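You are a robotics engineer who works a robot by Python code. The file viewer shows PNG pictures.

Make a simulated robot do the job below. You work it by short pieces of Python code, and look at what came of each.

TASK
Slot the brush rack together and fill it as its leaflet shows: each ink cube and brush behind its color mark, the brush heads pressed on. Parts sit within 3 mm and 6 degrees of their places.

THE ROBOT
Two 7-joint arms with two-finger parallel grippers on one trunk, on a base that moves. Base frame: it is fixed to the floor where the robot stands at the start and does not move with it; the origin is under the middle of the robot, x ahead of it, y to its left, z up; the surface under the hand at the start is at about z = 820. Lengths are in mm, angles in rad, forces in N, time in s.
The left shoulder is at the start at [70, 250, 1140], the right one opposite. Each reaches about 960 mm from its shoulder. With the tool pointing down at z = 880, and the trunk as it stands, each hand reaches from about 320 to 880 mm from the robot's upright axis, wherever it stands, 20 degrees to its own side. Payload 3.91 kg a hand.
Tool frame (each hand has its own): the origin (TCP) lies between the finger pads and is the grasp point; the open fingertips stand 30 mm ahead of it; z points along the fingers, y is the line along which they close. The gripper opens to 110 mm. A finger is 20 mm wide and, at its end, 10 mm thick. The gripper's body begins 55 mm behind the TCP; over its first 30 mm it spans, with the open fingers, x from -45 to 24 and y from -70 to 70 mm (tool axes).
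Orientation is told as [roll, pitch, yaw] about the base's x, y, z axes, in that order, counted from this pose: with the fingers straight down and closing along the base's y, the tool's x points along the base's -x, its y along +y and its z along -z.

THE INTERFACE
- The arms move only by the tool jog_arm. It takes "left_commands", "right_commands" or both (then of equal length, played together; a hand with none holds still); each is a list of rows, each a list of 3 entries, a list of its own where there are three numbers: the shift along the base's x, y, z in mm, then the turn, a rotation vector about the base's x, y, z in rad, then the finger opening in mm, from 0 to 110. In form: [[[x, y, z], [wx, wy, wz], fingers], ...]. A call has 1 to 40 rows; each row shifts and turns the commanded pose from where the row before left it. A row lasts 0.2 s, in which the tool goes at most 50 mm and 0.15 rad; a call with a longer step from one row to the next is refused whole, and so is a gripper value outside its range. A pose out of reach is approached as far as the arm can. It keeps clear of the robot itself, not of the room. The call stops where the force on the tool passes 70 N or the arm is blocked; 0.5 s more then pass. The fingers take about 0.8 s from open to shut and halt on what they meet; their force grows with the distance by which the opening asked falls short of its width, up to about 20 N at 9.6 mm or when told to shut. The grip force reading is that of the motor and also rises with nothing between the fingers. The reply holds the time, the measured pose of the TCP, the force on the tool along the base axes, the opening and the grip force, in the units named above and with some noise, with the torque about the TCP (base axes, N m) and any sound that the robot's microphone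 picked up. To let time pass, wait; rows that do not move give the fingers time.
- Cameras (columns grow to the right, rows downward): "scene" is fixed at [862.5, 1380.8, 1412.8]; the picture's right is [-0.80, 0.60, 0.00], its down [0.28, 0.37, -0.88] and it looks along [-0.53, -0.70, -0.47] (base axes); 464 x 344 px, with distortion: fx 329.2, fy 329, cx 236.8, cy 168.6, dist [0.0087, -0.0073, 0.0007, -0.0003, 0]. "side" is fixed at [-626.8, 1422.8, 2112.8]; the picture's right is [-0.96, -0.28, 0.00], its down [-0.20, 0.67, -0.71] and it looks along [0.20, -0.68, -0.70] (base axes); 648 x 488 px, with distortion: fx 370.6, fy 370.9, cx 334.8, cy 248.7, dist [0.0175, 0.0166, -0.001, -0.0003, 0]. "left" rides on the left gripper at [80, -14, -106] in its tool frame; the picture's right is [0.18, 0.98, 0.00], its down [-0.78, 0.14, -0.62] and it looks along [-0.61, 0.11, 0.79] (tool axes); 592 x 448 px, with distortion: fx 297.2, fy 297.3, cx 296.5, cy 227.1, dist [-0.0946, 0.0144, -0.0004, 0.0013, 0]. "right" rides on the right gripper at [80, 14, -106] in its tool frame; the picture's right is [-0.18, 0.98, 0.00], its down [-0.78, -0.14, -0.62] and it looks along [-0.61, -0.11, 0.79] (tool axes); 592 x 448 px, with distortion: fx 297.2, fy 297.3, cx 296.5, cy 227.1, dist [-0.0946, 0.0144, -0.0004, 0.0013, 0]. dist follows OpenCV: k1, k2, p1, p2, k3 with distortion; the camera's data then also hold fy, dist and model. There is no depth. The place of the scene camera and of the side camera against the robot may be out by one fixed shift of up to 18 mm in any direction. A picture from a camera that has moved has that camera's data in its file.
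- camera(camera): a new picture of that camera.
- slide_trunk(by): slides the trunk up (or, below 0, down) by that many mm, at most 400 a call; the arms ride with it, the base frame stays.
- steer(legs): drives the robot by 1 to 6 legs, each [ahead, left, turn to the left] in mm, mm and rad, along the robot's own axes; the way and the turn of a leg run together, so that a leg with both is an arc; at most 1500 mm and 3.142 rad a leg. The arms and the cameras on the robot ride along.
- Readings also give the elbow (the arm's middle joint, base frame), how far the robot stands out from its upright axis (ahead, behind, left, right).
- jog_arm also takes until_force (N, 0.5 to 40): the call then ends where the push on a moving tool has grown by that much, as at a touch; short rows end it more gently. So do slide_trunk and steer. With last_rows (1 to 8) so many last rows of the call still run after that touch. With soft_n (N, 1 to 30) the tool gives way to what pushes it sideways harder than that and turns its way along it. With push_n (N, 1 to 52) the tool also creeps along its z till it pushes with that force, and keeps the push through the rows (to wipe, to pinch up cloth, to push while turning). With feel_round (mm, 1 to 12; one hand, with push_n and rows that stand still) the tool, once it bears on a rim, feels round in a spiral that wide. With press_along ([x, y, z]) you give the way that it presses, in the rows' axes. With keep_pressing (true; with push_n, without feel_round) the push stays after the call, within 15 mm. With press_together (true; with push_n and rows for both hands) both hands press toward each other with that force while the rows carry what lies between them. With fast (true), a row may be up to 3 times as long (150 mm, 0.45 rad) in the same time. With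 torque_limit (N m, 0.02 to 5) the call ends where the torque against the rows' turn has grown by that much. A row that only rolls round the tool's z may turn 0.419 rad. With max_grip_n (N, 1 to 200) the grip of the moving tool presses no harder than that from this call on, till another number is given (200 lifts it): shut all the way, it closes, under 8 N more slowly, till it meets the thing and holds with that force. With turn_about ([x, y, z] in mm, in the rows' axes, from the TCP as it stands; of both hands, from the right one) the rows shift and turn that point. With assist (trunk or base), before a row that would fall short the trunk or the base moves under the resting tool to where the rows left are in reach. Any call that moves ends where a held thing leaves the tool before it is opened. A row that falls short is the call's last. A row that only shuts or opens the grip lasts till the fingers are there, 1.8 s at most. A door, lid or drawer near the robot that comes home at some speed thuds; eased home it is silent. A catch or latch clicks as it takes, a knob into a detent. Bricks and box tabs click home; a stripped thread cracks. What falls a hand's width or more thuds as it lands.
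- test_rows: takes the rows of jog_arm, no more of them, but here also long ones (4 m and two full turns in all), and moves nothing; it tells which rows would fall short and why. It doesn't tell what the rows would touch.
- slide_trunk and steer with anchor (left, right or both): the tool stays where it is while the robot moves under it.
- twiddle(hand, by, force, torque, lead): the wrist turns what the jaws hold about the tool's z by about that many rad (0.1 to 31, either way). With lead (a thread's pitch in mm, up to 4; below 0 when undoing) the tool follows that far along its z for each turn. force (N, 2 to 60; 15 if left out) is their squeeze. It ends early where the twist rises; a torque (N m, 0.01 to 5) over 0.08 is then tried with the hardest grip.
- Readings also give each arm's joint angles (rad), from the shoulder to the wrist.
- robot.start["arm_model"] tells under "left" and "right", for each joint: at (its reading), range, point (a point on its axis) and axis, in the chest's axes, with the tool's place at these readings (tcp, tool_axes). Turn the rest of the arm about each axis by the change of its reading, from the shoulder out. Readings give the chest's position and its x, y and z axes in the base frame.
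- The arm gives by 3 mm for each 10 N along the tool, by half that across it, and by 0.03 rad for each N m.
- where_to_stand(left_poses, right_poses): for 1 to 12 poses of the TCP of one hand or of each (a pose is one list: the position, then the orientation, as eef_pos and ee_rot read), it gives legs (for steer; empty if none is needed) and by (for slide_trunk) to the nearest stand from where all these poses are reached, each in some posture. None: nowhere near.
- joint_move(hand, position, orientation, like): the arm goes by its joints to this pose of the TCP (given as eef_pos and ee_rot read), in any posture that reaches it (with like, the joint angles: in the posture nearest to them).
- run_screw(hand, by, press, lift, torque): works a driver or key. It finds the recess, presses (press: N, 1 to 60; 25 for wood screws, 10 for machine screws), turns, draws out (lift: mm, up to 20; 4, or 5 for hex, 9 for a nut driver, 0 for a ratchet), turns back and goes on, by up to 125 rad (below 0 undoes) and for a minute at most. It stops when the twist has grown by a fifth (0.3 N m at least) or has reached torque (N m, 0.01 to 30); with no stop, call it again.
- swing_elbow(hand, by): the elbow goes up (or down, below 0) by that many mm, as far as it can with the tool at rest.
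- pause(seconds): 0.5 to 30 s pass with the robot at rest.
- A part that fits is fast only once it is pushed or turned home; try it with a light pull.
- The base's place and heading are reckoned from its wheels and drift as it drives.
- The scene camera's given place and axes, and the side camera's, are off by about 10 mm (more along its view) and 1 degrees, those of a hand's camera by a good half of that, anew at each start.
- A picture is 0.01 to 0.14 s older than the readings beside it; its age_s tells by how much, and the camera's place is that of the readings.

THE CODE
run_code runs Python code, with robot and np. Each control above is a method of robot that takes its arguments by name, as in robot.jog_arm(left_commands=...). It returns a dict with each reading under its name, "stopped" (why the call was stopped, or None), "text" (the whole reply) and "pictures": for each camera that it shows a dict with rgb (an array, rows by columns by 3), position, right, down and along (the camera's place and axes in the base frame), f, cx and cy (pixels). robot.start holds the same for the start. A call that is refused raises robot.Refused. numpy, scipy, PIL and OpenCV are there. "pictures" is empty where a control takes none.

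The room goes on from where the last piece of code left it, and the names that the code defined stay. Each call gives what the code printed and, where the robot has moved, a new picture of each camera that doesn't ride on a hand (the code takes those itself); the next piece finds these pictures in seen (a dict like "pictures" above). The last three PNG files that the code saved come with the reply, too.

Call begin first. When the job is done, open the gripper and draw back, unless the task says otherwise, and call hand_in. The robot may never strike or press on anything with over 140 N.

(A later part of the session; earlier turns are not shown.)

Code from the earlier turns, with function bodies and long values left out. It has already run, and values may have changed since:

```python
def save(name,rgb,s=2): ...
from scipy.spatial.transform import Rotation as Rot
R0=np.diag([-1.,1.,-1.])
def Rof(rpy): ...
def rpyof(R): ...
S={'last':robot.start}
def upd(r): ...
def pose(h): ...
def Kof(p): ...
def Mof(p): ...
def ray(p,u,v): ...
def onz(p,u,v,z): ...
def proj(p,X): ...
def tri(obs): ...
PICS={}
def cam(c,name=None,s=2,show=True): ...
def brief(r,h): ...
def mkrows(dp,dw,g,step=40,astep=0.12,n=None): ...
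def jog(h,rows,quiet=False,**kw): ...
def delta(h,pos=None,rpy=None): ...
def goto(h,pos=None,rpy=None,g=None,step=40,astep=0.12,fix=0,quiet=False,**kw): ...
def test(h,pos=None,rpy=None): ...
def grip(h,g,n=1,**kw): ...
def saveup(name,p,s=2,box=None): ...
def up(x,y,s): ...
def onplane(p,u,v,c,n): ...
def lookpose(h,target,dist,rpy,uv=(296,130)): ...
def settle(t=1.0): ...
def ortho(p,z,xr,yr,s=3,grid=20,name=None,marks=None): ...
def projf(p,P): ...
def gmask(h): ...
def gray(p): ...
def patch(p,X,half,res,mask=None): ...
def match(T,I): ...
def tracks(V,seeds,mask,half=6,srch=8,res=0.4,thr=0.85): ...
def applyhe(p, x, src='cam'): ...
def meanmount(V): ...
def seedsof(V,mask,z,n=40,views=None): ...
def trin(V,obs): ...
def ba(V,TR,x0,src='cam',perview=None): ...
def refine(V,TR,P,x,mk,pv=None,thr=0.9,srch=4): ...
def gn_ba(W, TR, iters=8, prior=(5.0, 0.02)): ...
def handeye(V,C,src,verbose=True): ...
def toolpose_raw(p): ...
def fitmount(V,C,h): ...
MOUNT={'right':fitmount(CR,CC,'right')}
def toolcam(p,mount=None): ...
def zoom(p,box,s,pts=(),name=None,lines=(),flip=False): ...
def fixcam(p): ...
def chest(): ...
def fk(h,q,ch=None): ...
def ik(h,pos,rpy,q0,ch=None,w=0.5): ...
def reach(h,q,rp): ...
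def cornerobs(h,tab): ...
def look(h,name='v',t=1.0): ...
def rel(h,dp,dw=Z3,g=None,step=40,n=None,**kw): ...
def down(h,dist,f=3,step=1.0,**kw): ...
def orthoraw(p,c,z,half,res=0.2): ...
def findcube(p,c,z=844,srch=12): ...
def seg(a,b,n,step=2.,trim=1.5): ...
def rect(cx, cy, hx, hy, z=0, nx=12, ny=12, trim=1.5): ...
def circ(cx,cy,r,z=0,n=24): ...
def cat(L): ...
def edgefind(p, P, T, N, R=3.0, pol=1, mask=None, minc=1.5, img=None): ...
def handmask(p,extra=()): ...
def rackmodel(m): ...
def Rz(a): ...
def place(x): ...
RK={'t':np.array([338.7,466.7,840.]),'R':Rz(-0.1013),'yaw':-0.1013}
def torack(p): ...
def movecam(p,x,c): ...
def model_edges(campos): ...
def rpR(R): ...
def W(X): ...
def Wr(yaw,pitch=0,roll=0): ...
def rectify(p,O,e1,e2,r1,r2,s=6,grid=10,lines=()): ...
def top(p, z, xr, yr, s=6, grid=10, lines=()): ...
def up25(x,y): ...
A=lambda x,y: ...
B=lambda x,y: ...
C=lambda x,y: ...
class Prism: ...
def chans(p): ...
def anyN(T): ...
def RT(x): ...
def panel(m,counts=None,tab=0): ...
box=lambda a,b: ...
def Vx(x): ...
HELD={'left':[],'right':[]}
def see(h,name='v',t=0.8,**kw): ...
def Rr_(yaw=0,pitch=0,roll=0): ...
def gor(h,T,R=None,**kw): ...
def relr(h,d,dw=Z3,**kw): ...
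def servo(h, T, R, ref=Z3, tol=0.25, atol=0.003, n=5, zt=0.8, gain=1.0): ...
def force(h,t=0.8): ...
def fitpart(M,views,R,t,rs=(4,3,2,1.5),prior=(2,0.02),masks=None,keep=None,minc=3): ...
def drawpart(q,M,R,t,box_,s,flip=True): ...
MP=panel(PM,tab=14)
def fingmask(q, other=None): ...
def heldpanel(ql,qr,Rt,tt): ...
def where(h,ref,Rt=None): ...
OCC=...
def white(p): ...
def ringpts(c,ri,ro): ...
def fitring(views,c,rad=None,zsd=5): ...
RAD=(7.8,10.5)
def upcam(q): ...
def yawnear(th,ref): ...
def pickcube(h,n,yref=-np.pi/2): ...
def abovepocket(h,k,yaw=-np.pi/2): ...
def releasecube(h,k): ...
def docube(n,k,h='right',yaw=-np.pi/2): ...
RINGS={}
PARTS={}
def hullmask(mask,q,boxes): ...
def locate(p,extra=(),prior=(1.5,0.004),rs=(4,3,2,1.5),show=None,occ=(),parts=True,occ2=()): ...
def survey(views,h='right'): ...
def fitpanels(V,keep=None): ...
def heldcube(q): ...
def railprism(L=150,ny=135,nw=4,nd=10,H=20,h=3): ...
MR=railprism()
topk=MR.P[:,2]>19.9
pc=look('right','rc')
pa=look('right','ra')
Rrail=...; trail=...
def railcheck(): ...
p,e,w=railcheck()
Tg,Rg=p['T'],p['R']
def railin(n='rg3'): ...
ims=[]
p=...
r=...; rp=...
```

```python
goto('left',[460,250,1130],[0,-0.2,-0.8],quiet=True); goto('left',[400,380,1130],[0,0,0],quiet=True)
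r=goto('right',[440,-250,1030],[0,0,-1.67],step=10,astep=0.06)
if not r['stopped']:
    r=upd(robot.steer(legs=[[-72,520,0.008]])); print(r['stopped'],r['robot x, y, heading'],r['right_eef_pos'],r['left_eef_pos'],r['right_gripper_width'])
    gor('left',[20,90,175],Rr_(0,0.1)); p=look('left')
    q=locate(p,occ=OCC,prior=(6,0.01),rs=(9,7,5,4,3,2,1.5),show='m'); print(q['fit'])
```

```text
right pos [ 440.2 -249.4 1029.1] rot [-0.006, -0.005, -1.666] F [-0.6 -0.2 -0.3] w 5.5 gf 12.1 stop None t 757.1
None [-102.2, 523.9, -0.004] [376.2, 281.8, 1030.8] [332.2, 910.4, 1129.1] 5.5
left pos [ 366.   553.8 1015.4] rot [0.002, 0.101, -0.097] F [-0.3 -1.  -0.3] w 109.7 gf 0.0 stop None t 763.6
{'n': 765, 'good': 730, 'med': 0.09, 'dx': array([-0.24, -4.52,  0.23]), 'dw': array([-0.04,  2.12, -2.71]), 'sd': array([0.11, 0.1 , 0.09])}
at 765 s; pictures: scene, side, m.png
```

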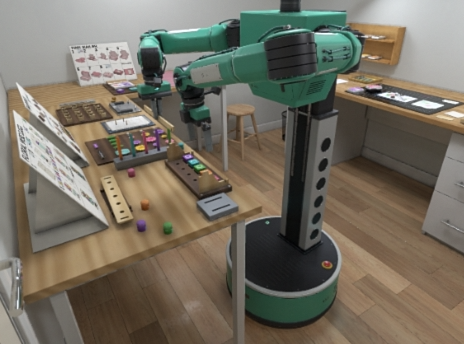

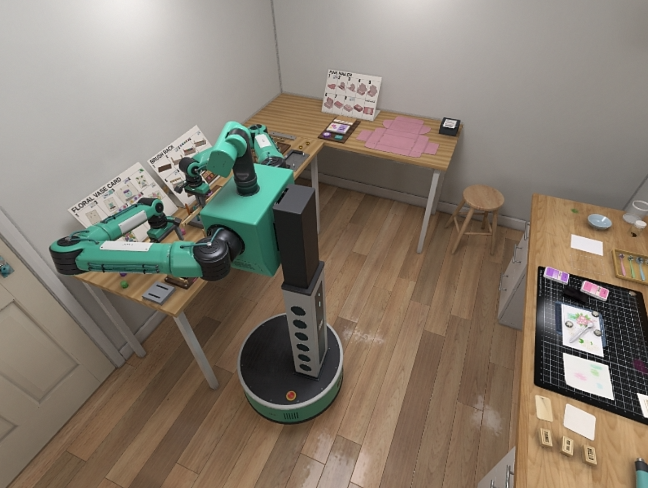

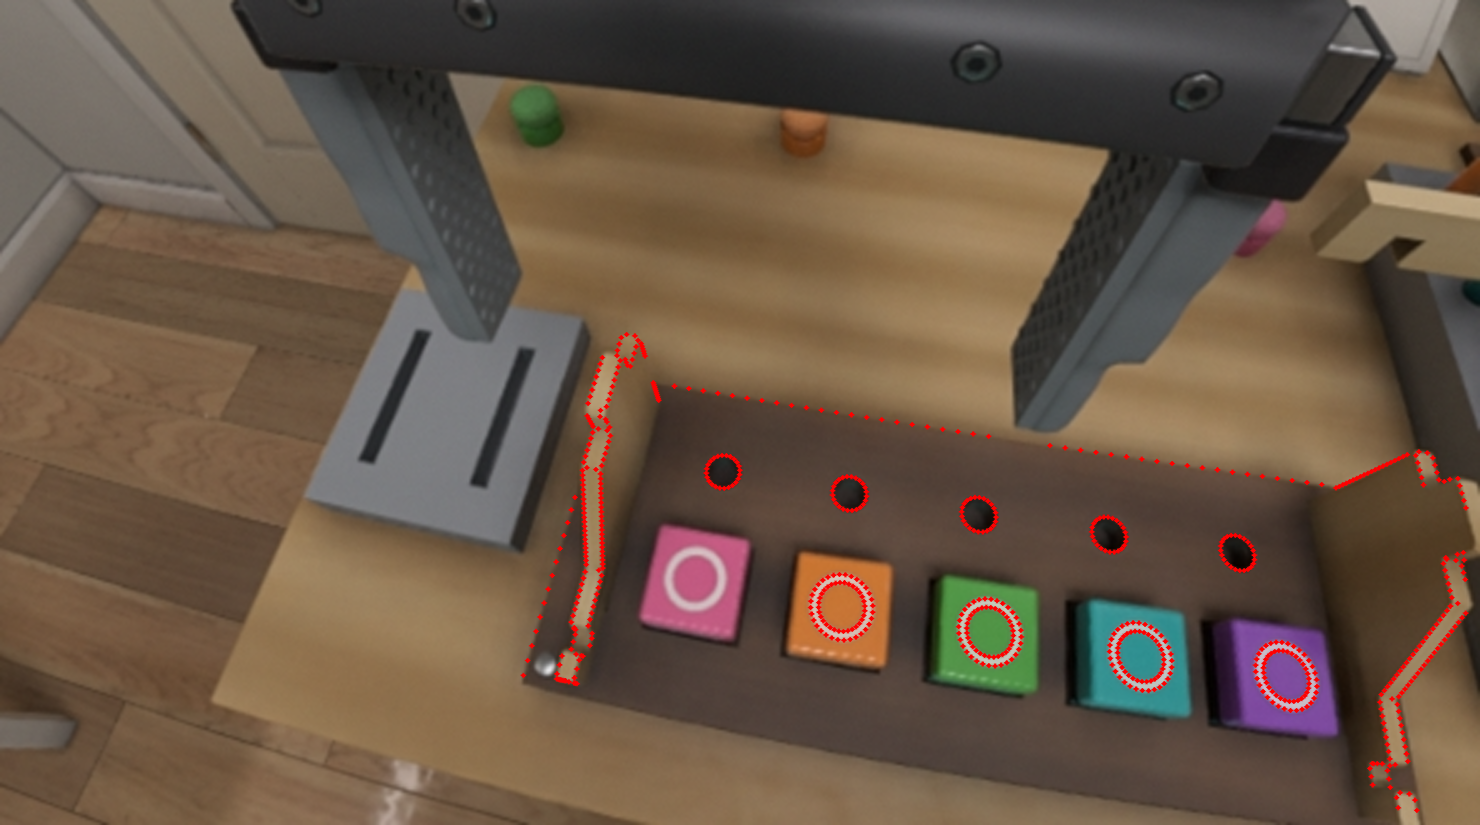

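```python
def rereg(p,q,bias=0.0005):
    yaw=RK['yaw']-(q['fit']['dw'][2]/1000-bias); R=Rz(yaw); t=p['T']-R@q['T']; RK.update(yaw=yaw,R=R,t=np.r_[t[:2],840.]); print(RK['t'],yaw)
rereg(p,q)
x,m,_=fitring([q],np.array([-16.1,100.4,19.5]),RAD,zsd=0.1); RINGS[2]=x[:3]; print(x)
def lookr(h,target,dist,R,uv=(296,100)):
    t,M=MOUNT[h]; d=np.array([(uv[0]-296.5)/297.2,(uv[1]-227.1)/297.3,1]); d/=np.linalg.norm(d)
    return np.array(target,float)-R@(M.T@d)*dist-R@t
Ro=Rr_(-1.05,-0.6); To=lookr('left',[-43,70,25],300,Ro); print(To,To+Ro@[0,0,30],To+Ro@MOUNT['left'][0])
gor('left',[-40,230,200],Rr_(-0.5,-0.2),g=0,quiet=True)
if reach('left',W(To),rpyof(RK['R']@Ro)): gor('left',To,Ro)
R=Rr_(-np.pi/2)
HELD['right']=[box((-152,-4,13),(152,4,36))]
r=gor('right',[-43.5,-60,185],R,step=10,quiet=True)
ql=see('left'); saveup('v',ql,2); print(ql['fit'])
```

```text
[339.66 471.09 840.  ] -0.09808753615203206
[-15.98 100.14  19.51   7.74  10.56]
[-94.54 154.54 178.32] [-86.11 139.84 153.56] [-170.86  259.7   219.07]
left hand would fall short: row 4, 5, 6 (row 4: joint 4 at its end (1 is at the shoulder); short by 8.0 mm and 0.052 rad; the last pose is in reach with the trunk moved by 50.0 mm; with assist the robot looks for a place from which the rows are in reach)
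{'n': 821, 'good': 644, 'med': 0.22, 'dx': array([-1.77,  1.41,  2.3 ]), 'dw': array([2.7 , 0.52, 4.5 ]), 'sd': array([0.21, 0.06, 0.26])}
at 771 s; pictures: scene, side, v.png
```

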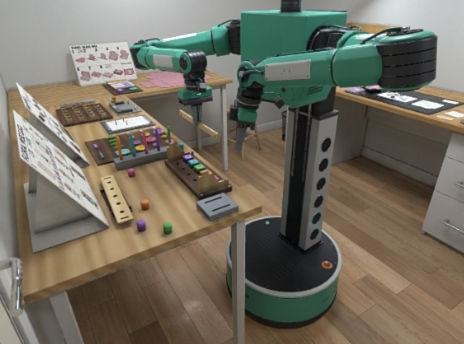

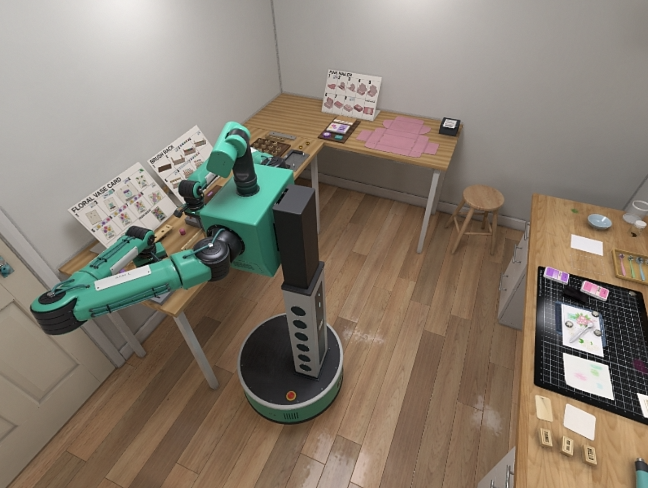

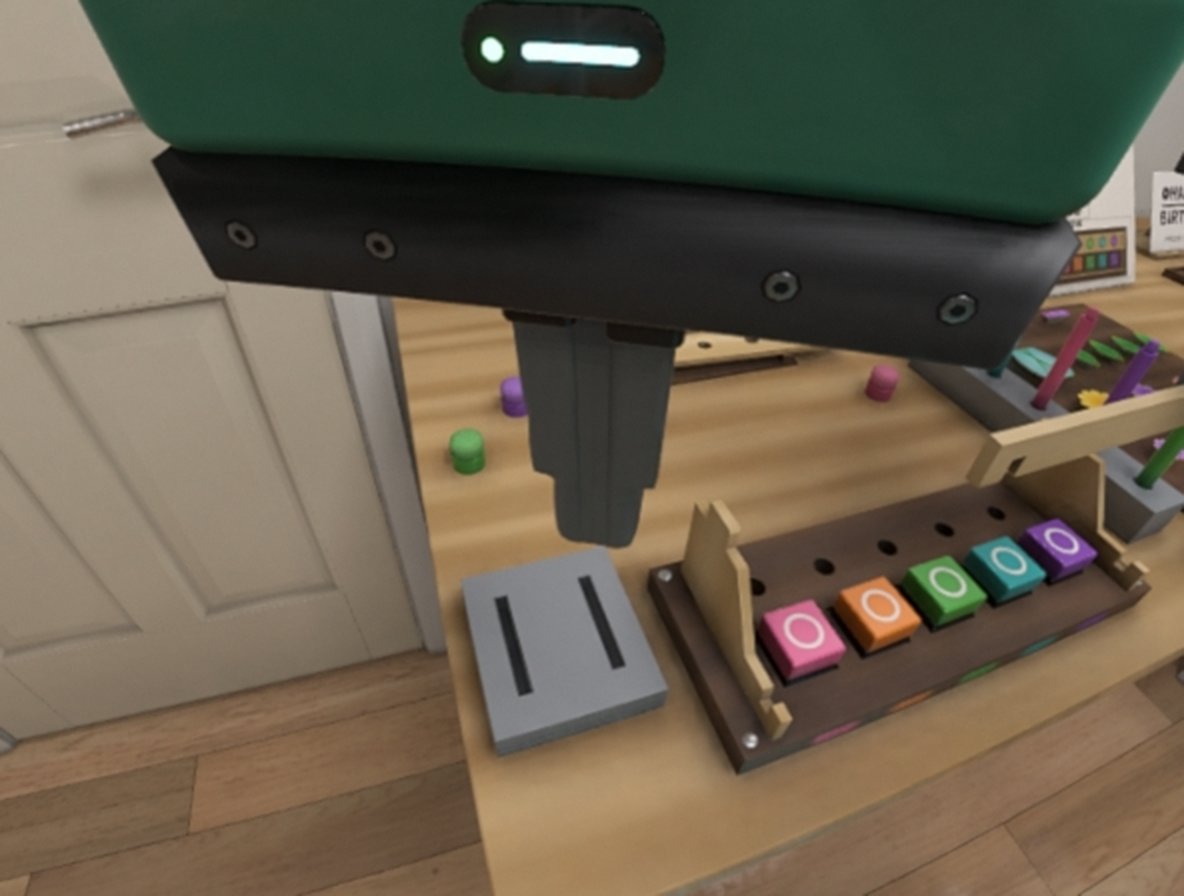

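```python
gor('right',[-43.5,0,135],R,step=10,quiet=True); gor('right',[-43.5,0,68],R,step=6,until_force=4,quiet=True)
gor('left',[-55,215,165],Rr_(-0.7,-0.25),quiet=True) if reach('left',W([-55,215,165]),Wr(-0.7,-0.25)) else None
def handbox(q):
    w=q['w']/2; B=[box((-12,-w-19,-55),(12,w+19,8)),box((-10,-w-11,0),(10,w+11,31)),box((-46,-56,-190),(25,56,-50)),box((20,-35,-140),(105,45,-85))]
    return [np.array(b)@q['R'].T+q['T'] for b in B]
def both(Rt,tt,h='right',held=None):
    o='left' if h=='right' else 'right'
    qh=see(h); Rc=qh['R']@Rt; tc=qh['T']+qh['R']@tt
    hb=handbox(qh); qo=see(o,name='o',t=0,occ2=hb+[np.array(b)@qh['R'].T+qh['T'] for b in HELD[h]])
    return qh,qo,Rc,tc,hullmask(handmask(qh),qh,[]),hullmask(handmask(qo),qo,hb)
RtR=R0.copy(); ttR=np.array([-0.5,0,34.])
qr,ql,Rc,tc,m1,m2=both(RtR,ttR); print(qr['fit'],ql['fit'],sep='\n')
Rc,tc=fitpart(MR,[qr,ql],Rc,tc,prior=(1,0.01),masks=[m1,m2]); RtR=qr['R'].T@Rc; ttR=qr['R'].T@(tc-qr['T'])
print(ttR,Rot.from_matrix(RtR@R0).as_rotvec()*1000,[tc+Rc@[s_*135,0,0] for s_ in(-1,1)])
save('m',drawpart(ql,MR,Rc,tc,(0,0,420,240),3.5),1); saveup('v',qr,2)
```

```text
{'n': 254, 'good': 240, 'med': 0.14, 'dx': array([-0.75, -0.2 , -0.32]), 'dw': array([-1.12,  2.08,  3.3 ]), 'sd': array([0.07, 0.05, 0.1 ])}
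{'n': 363, 'good': 275, 'med': 0.2, 'dx': array([-2.85,  1.27,  2.6 ]), 'dw': array([-0.15, -3.16,  4.49]), 'sd': array([0.24, 0.13, 0.49])}
  part fit [(62, 45), (170, 150)] dx [-0.06 -0.62 -0.74] dw [-1.13  0.5   0.37] sd [0.05 0.17 0.13 1.93 1.74 0.89]
[-1.12 -0.06 34.74] [ 0.51 -1.13 -0.38] [array([-42.42, 135.5 ,  33.84]), array([ -41.48, -134.5 ,   33.79])]
at 778 s; pictures: scene, side, m.png, v.png
```

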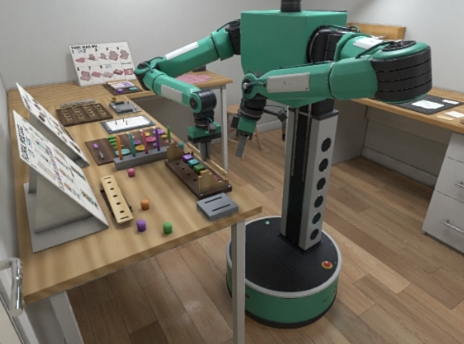

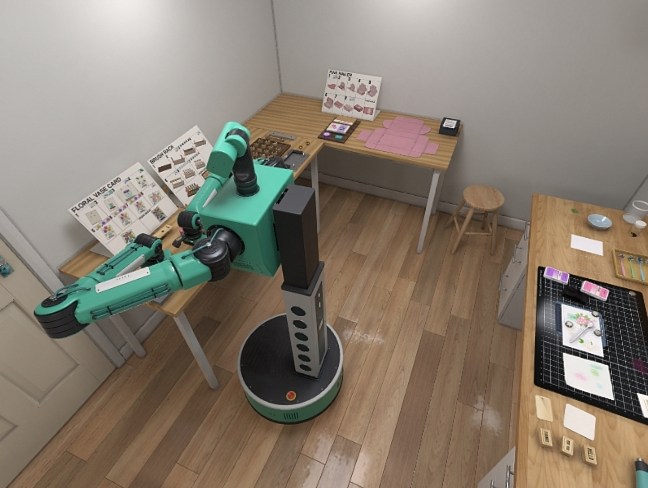

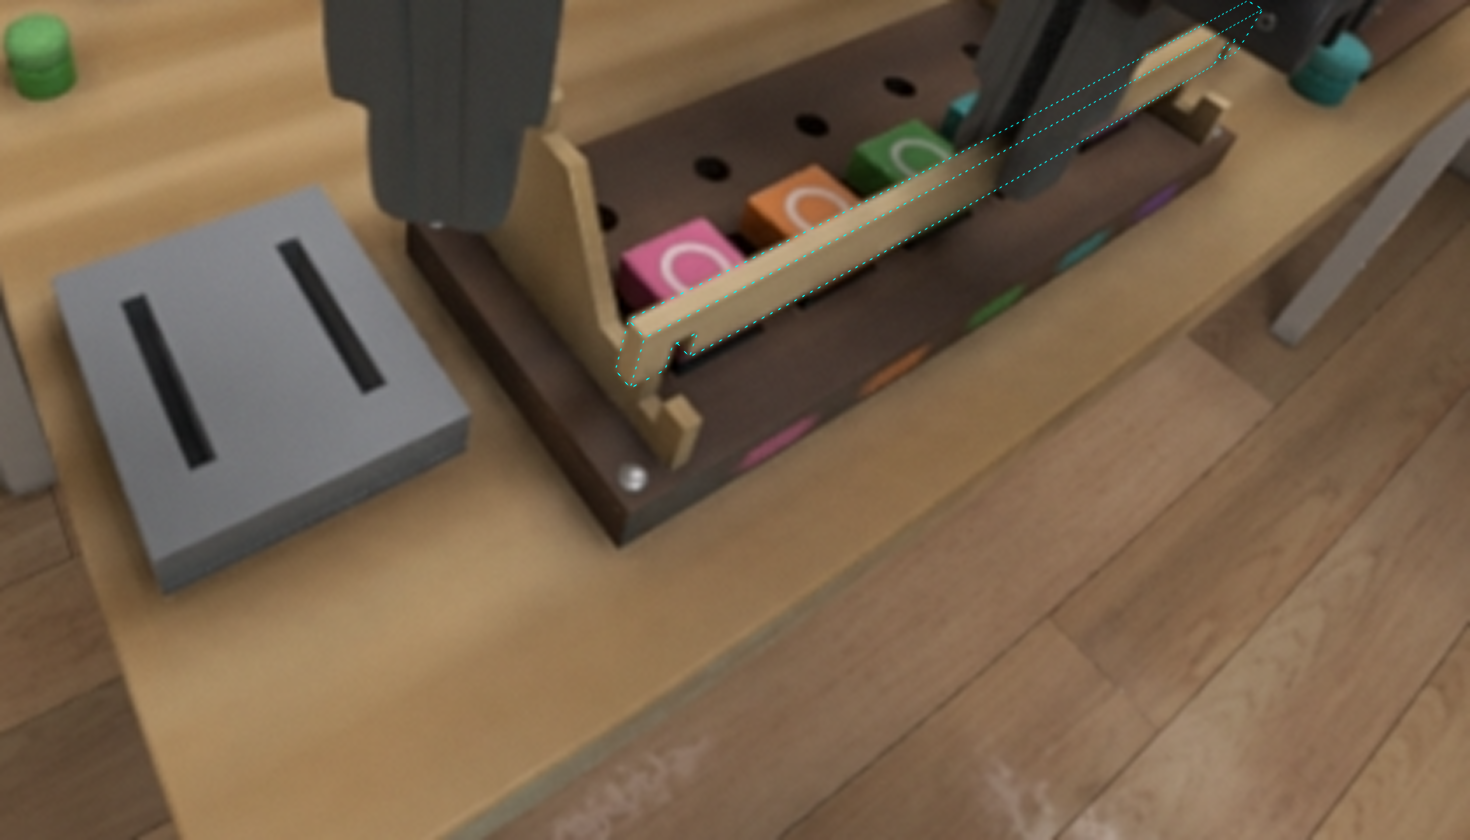

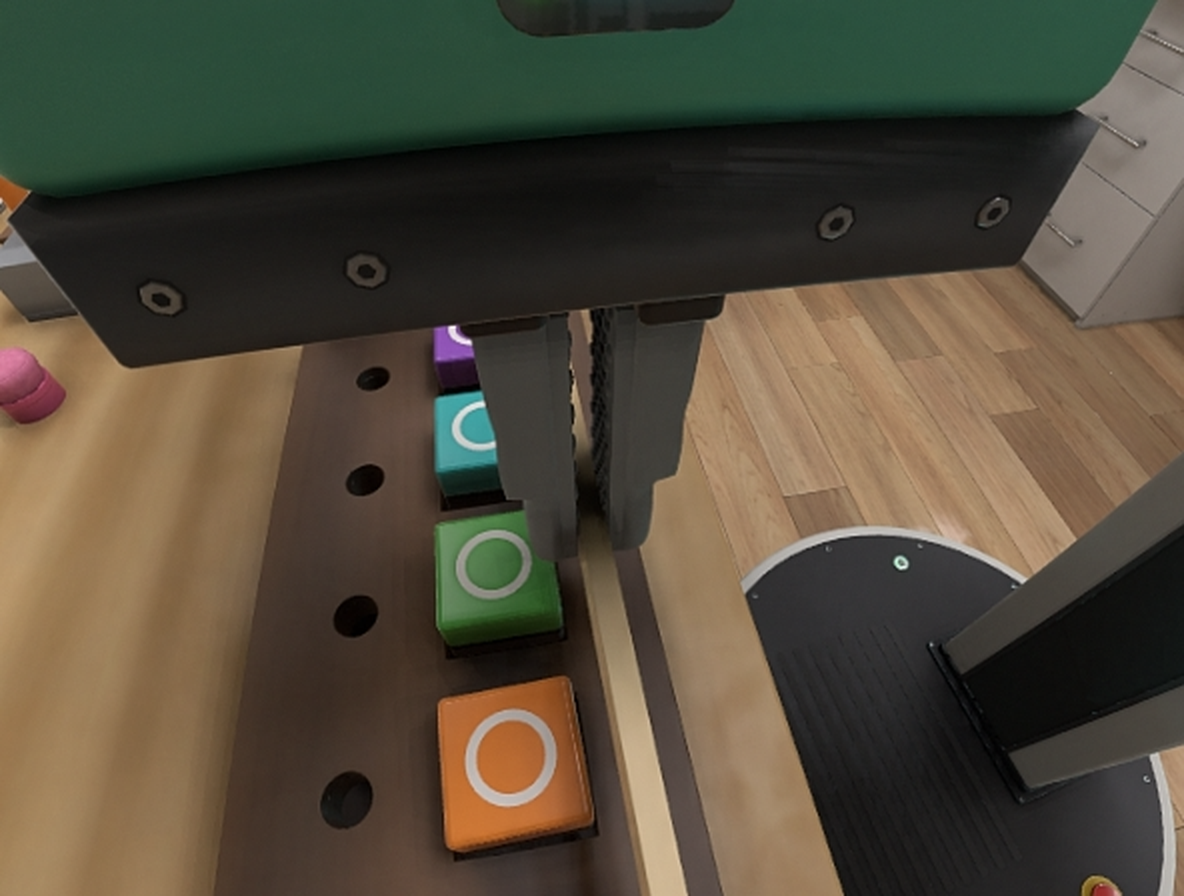

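```python
Rgoal=Rz(-np.pi/2+0.0014)@RtR.T
def railends(q):
    Rc=q['R']@RtR; tc=q['T']+q['R']@ttR; print('  ends',tc+Rc@[-135,0,0],tc+Rc@[135,0,0])
relr('right',[-1.2,-0.3,-7],step=1.5,until_force=4,quiet=True)
q=servo('right',[-43.15,0,24],Rgoal,ttR,tol=0.3,atol=0.0025,n=6,gain=0.7,zt=1.5); railends(q)
```

```text
err [ 0.02  0.61 -1.97] [-1.03  5.53 -2.3 ] fit 235 0.15 [-1.    0.25  0.39]
  err [-0.33 -0.53 -0.47] [-4.72 -3.43 -2.29] fit 222 0.15 [-0.72  0.63  0.61]
  err [-0.75 -0.26 -0.69] [ 0.16  3.4  -2.38] fit 217 0.16 [-0.41  0.3   0.1 ]
  err [ 0.22 -0.48 -0.09] [ 0.35  3.56 -2.28] fit 230 0.16 [-0.35  0.58  0.96]
  err [ 0.36  0.6  -0.34] [ 8.24 -1.96  6.55] fit 231 0.15 [-0.56  0.35  0.73]
  err [ 0.36 -0.67 -0.58] [-3.15 -5.56 -2.26] fit 231 0.17 [-0.03  0.6   1.1 ]
  err [-0.59 -0.03  0.09] [ 2.73  0.71 -2.47] fit 220 0.17 [-0.5   0.58  0.64]
  ends [-43.08 135.03  23.54] [ -42.04 -134.97   24.28]
at 788 s; pictures: scene, side
```

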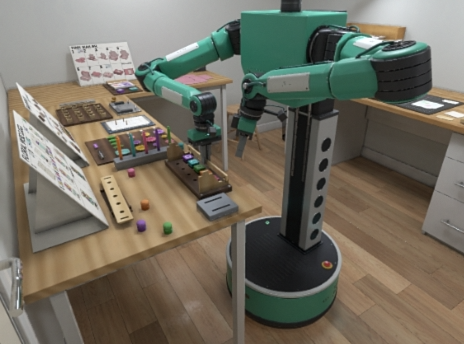

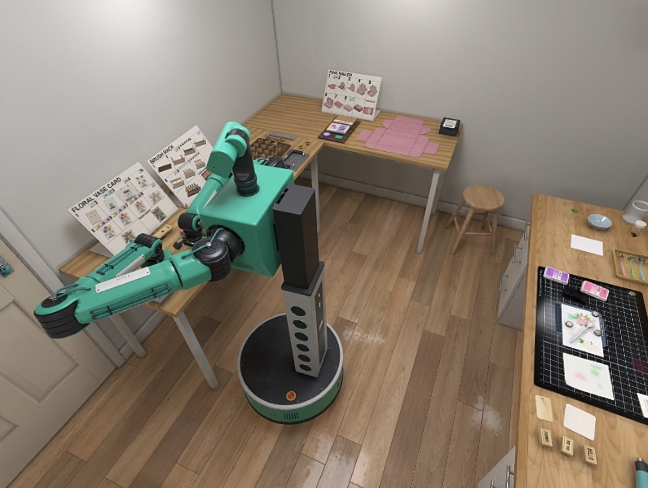

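```python
relr('right',[-0.5,0,-2],step=0.7,quiet=True)
q=servo('right',[-43.15,0,21.8],Rgoal,ttR,tol=0.3,atol=0.02,n=4,gain=0.7,zt=1.2); railends(q)
r=relr('right',[0,0,-3],step=0.5,until_force=2.5); q=see('right'); railends(q)
if not r['stopped']:
    tip=q['T'][2]-30; r=relr('right',[0,0,21.0-tip],step=0.5,until_force=2.5)
qr,ql,Rc,tc,m1,m2=both(RtR,ttR); railends(qr); print('tips',qr['T'][2]-30,S['last']['right_mean force'])
Rc,tc=fitpart(MR,[qr,ql],Rc,tc,prior=(1,0.01),masks=[m1,m2]); print([tc+Rc@[s_*135,0,0] for s_ in(-1,1)])
save('m',zoom(ql,(20,60,300,220),5.3,flip=True),1)
```

```text
err [0.84 0.71 0.01] [ 2.76  0.74 -2.2 ] fit 240 0.17 [-0.58  0.5   0.1 ]
  err [ 0.43  0.94 -0.18] [ 2.53  1.42 -2.11] fit 236 0.16 [-0.61  0.48  0.09]
  err [0.01 0.04 0.3 ] [ 2.96  0.68 -2.06] fit 219 0.18 [0.39 0.64 1.75]
  ends [-43.63 134.96  21.1 ] [ -42.7  -135.04   21.9 ]
right pos [295.9 475.7 892.5] rot [0.003, -0.003, -1.669] F [-0.4  0.1 -0.2] w 5.5 gf 12.0 stop None t 793.7
  ends [-44.26 135.41  18.64] [ -43.23 -134.58   19.47]
right pos [297.8 475.3 889.1] rot [0.003, -0.003, -1.669] F [-0.8  0.  -1. ] w 5.5 gf 12.2 stop None t 796.0
  ends [-43.68 135.09  15.49] [ -42.64 -134.91   16.34]
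tips 20.653846097580477 [0.15, -0.08, -0.1]
  part fit [(62, 44), (159, 152)] dx [0.06 0.02 1.16] dw [-5.66 -6.16 -0.34] sd [0.05 0.17 0.16 2.37 1.79 0.97]
[array([-43.57, 135.1 ,  15.88]), array([ -42.64, -134.89,   18.26])]
at 797 s; pictures: scene, side, m.png
```

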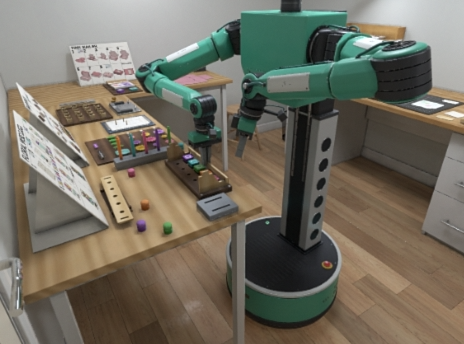

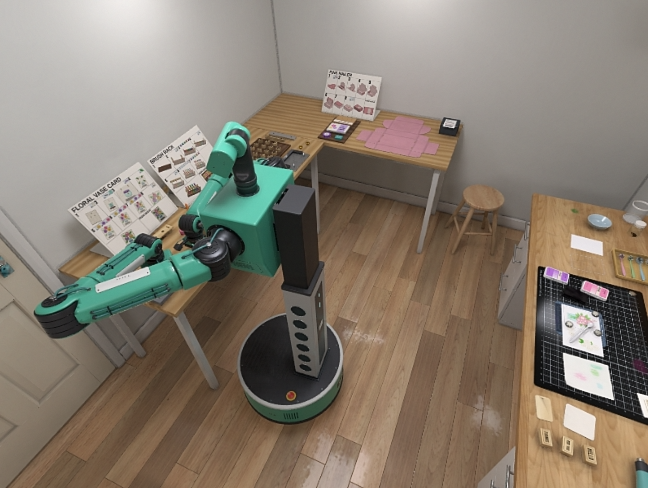

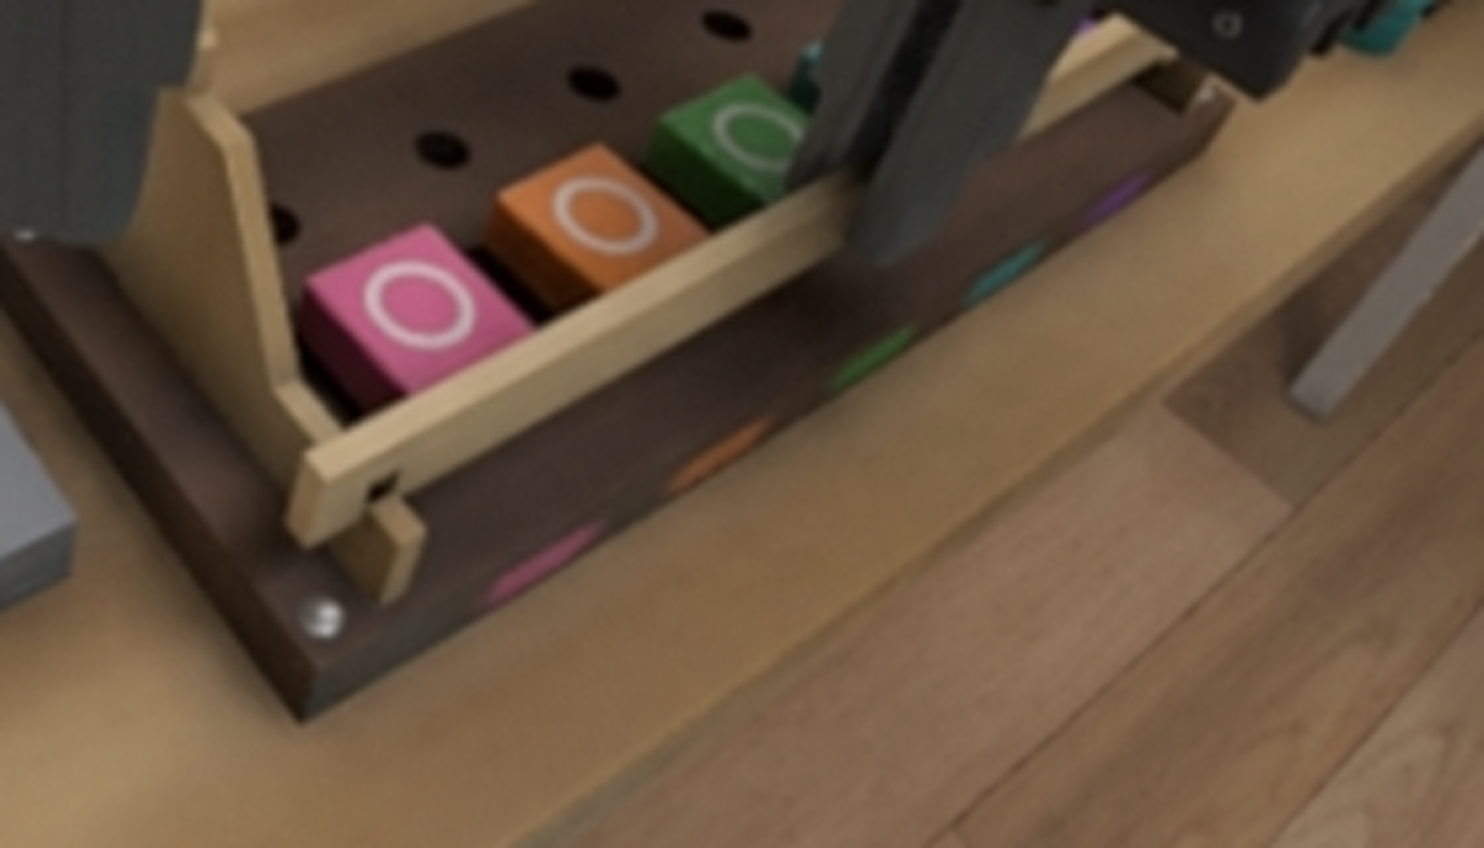

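```python
r=grip('right',9,2); print(r['text'].split('\n')[-1]); HELD['right']=[]
qr=see('right'); ql=see('left',name='o',t=0,occ2=handbox(qr))
save('m',zoom(ql,(20,60,300,220),5.3,flip=True),1); saveup('v',qr,2)
```

```text
right pos [297.7 476.7 889.1] rot [0.001, -0.005, -1.669] F [-0.3 -0.6 -0.3] w 8.9 gf 0.0 stop None t 797.4
chest axes: [[1.0, -0.0026, -0.0034], [0.0026, 1.0, -0.0007], [0.0035, 0.0006, 1.0]]
at 798 s; pictures: scene, side, m.png, v.png
```

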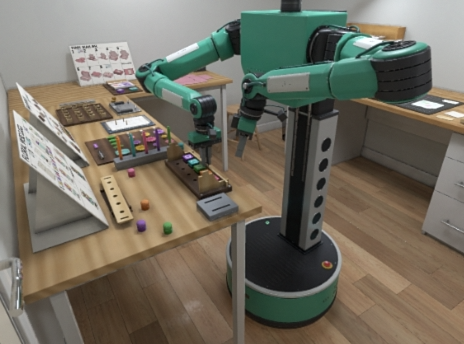

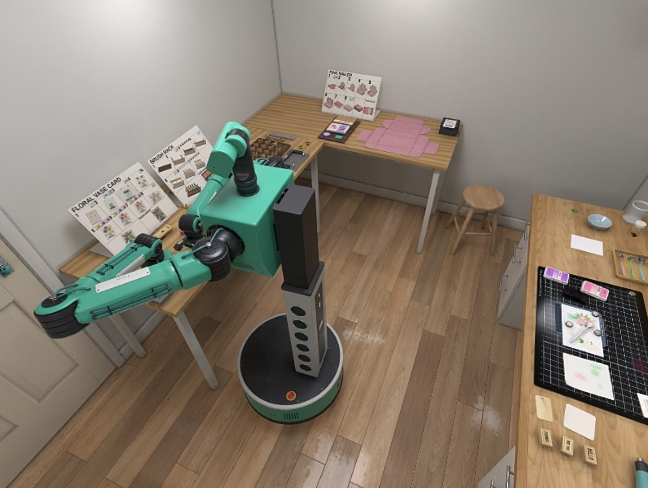

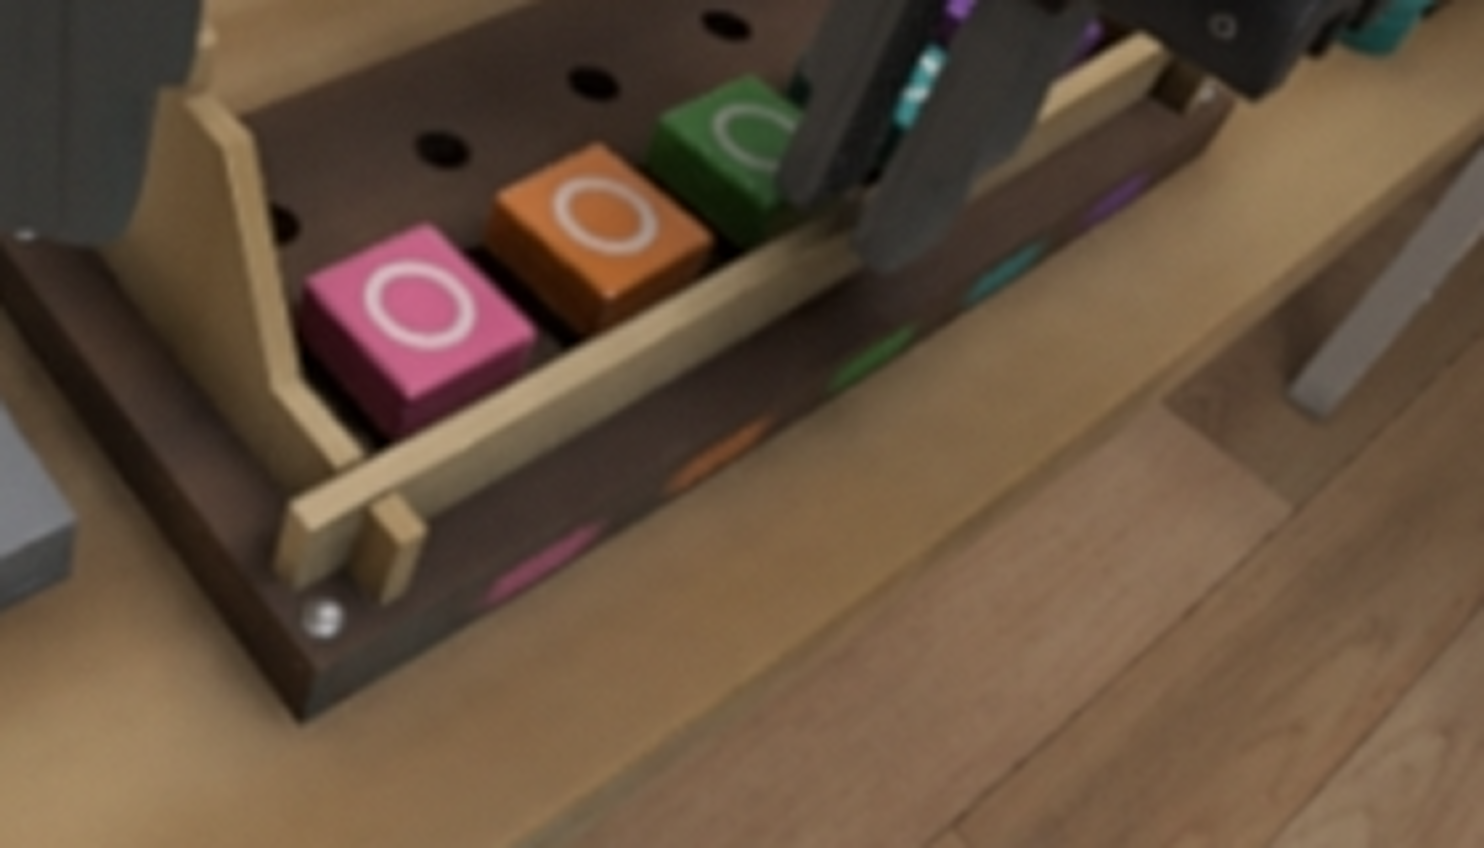

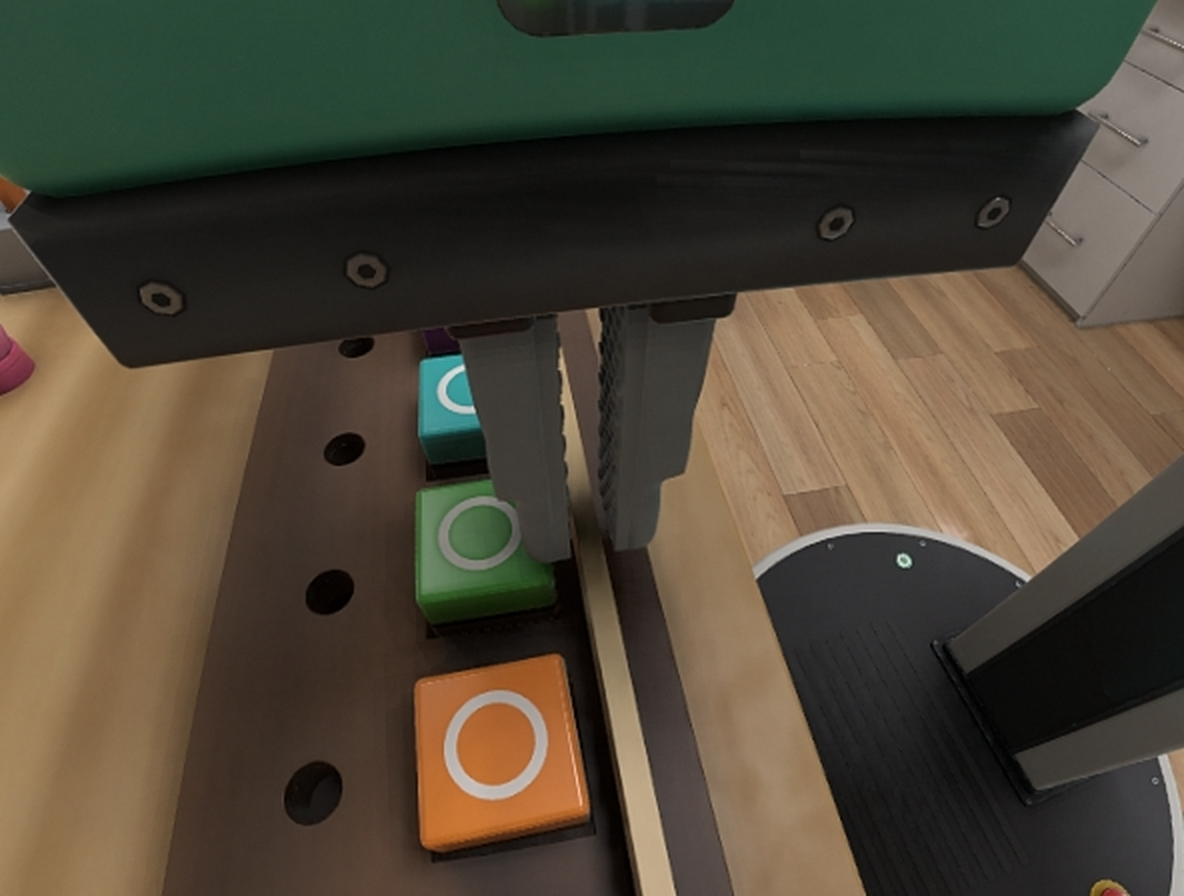

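```python
relr('right',[0,0,20],step=4,quiet=True); relr('right',[0,0,90],g=110,step=20,quiet=True)
gor('left',[-40,260,220],Rr_(-0.4),quiet=True); goto('left',[330,880,1120],[0,0,0],quiet=True)
OCC.append(box((-47.5,-151,0),(-39.5,151,21)))
V=survey([([-20,-80,165],Rr_(-1.57,0.0)),([0,-70,170],Rr_(0,0.0)),([0,70,170],Rr_(0,0.0)),([-10,50,160],Rr_(1.1,0)),([10,70,165],Rr_(-1.2,0.1))])
fitpanels(V,(MP.P[:,2]>1)&(MP.P[:,0]>-38))
kr=(MR.P[:,2]>11)
Rc,tc=fitpart(MR,V,Rz(-np.pi/2),np.array([-43.3,0,0]),prior=(2,0.02),masks=[handmask(q) for q in V],keep=[kr]*len(V)); print([tc+Rc@[s_*135,0,0] for s_ in(-1,1)])
PARTS['rail']=(MR,Rc,tc,MR.P[:,2]>19.9)
saveup('v',V[1],2.5,(0,0,592,310))
TV=[]
for T,R in [([235,-20,170],Rr_(-0.05,0.05)),([245,60,160],Rr_(-1.4,0.05)),([240,-90,160],Rr_(-1.4,0.05))]:
    gor('right',T,R,quiet=True); TV.append(see('right')); print(TV[-1]['fit'])
saveup('v2',TV[0],2.5,(0,0,592,310)); saveup('v3',TV[1],2.5,(0,0,592,310))
```

```text
{'n': 253, 'good': 237, 'med': 0.08, 'dx': array([0.39, 0.42, 0.47]), 'dw': array([-2.41,  5.1 ,  2.18]), 'sd': array([0.25, 0.28, 0.16])}
{'n': 490, 'good': 490, 'med': 0.06, 'dx': array([-0.13,  1.43,  1.05]), 'dw': array([-0.16,  0.01,  1.02]), 'sd': array([0.14, 0.11, 0.09])}
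{'n': 492, 'good': 492, 'med': 0.07, 'dx': array([-0.66,  0.33, -0.55]), 'dw': array([-1.02, -0.57,  2.31]), 'sd': array([0.15, 0.11, 0.1 ])}
{'n': 341, 'good': 341, 'med': 0.07, 'dx': array([-0.69,  0.84,  0.56]), 'dw': array([0.31, 1.48, 1.27]), 'sd': array([0.17, 0.17, 0.11])}
{'n': 533, 'good': 493, 'med': 0.08, 'dx': array([-0.25,  0.24,  0.9 ]), 'dw': array([-1.91,  6.73,  1.83]), 'sd': array([0.21, 0.11, 0.15])}
  part fit [(152, 132), (154, 150), (153, 142), (0, 0), (1, 1)] dx [0.24 0.13 0.32] dw [-4.74  2.05 -5.42] sd [0.07 0.07 0.07 1.49 1.25 0.92]
  part fit [(0, 0), (150, 134), (137, 123), (155, 128), (129, 127)] dx [0.42 0.16 0.38] dw [ 1.95  1.91 -3.37] sd [0.05 0.05 0.04 1.   1.02 0.73]
  part fit [(107, 101), (209, 202), (210, 201), (119, 73), (193, 191)] dx [ 0.71 -0.14  0.49] dw [-1.54 -3.02  1.76] sd [ 0.29  0.11  0.07  0.83 14.29  0.12]
[array([-42.83, 134.86,   0.28]), array([ -42.35, -135.14,    0.7 ])]
{'n': 0, 'good': 0, 'med': None, 'dx': array([0., 0., 0.]), 'dw': array([0., 0., 0.]), 'sd': array([1.5, 1.5, 1.5])}
{'n': 540, 'good': 527, 'med': 0.09, 'dx': array([ 0.56,  0.24, -0.43]), 'dw': array([0.58, 3.23, 1.35]), 'sd': array([0.23, 0.26, 0.44])}
{'n': 313, 'good': 288, 'med': 0.11, 'dx': array([ 0.34,  0.6 , -0.33]), 'dw': array([-0.76,  5.37,  0.36]), 'sd': array([0.18, 0.33, 0.29])}
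at 831 s; pictures: scene, side, v.png, v2.png, v3.png
```

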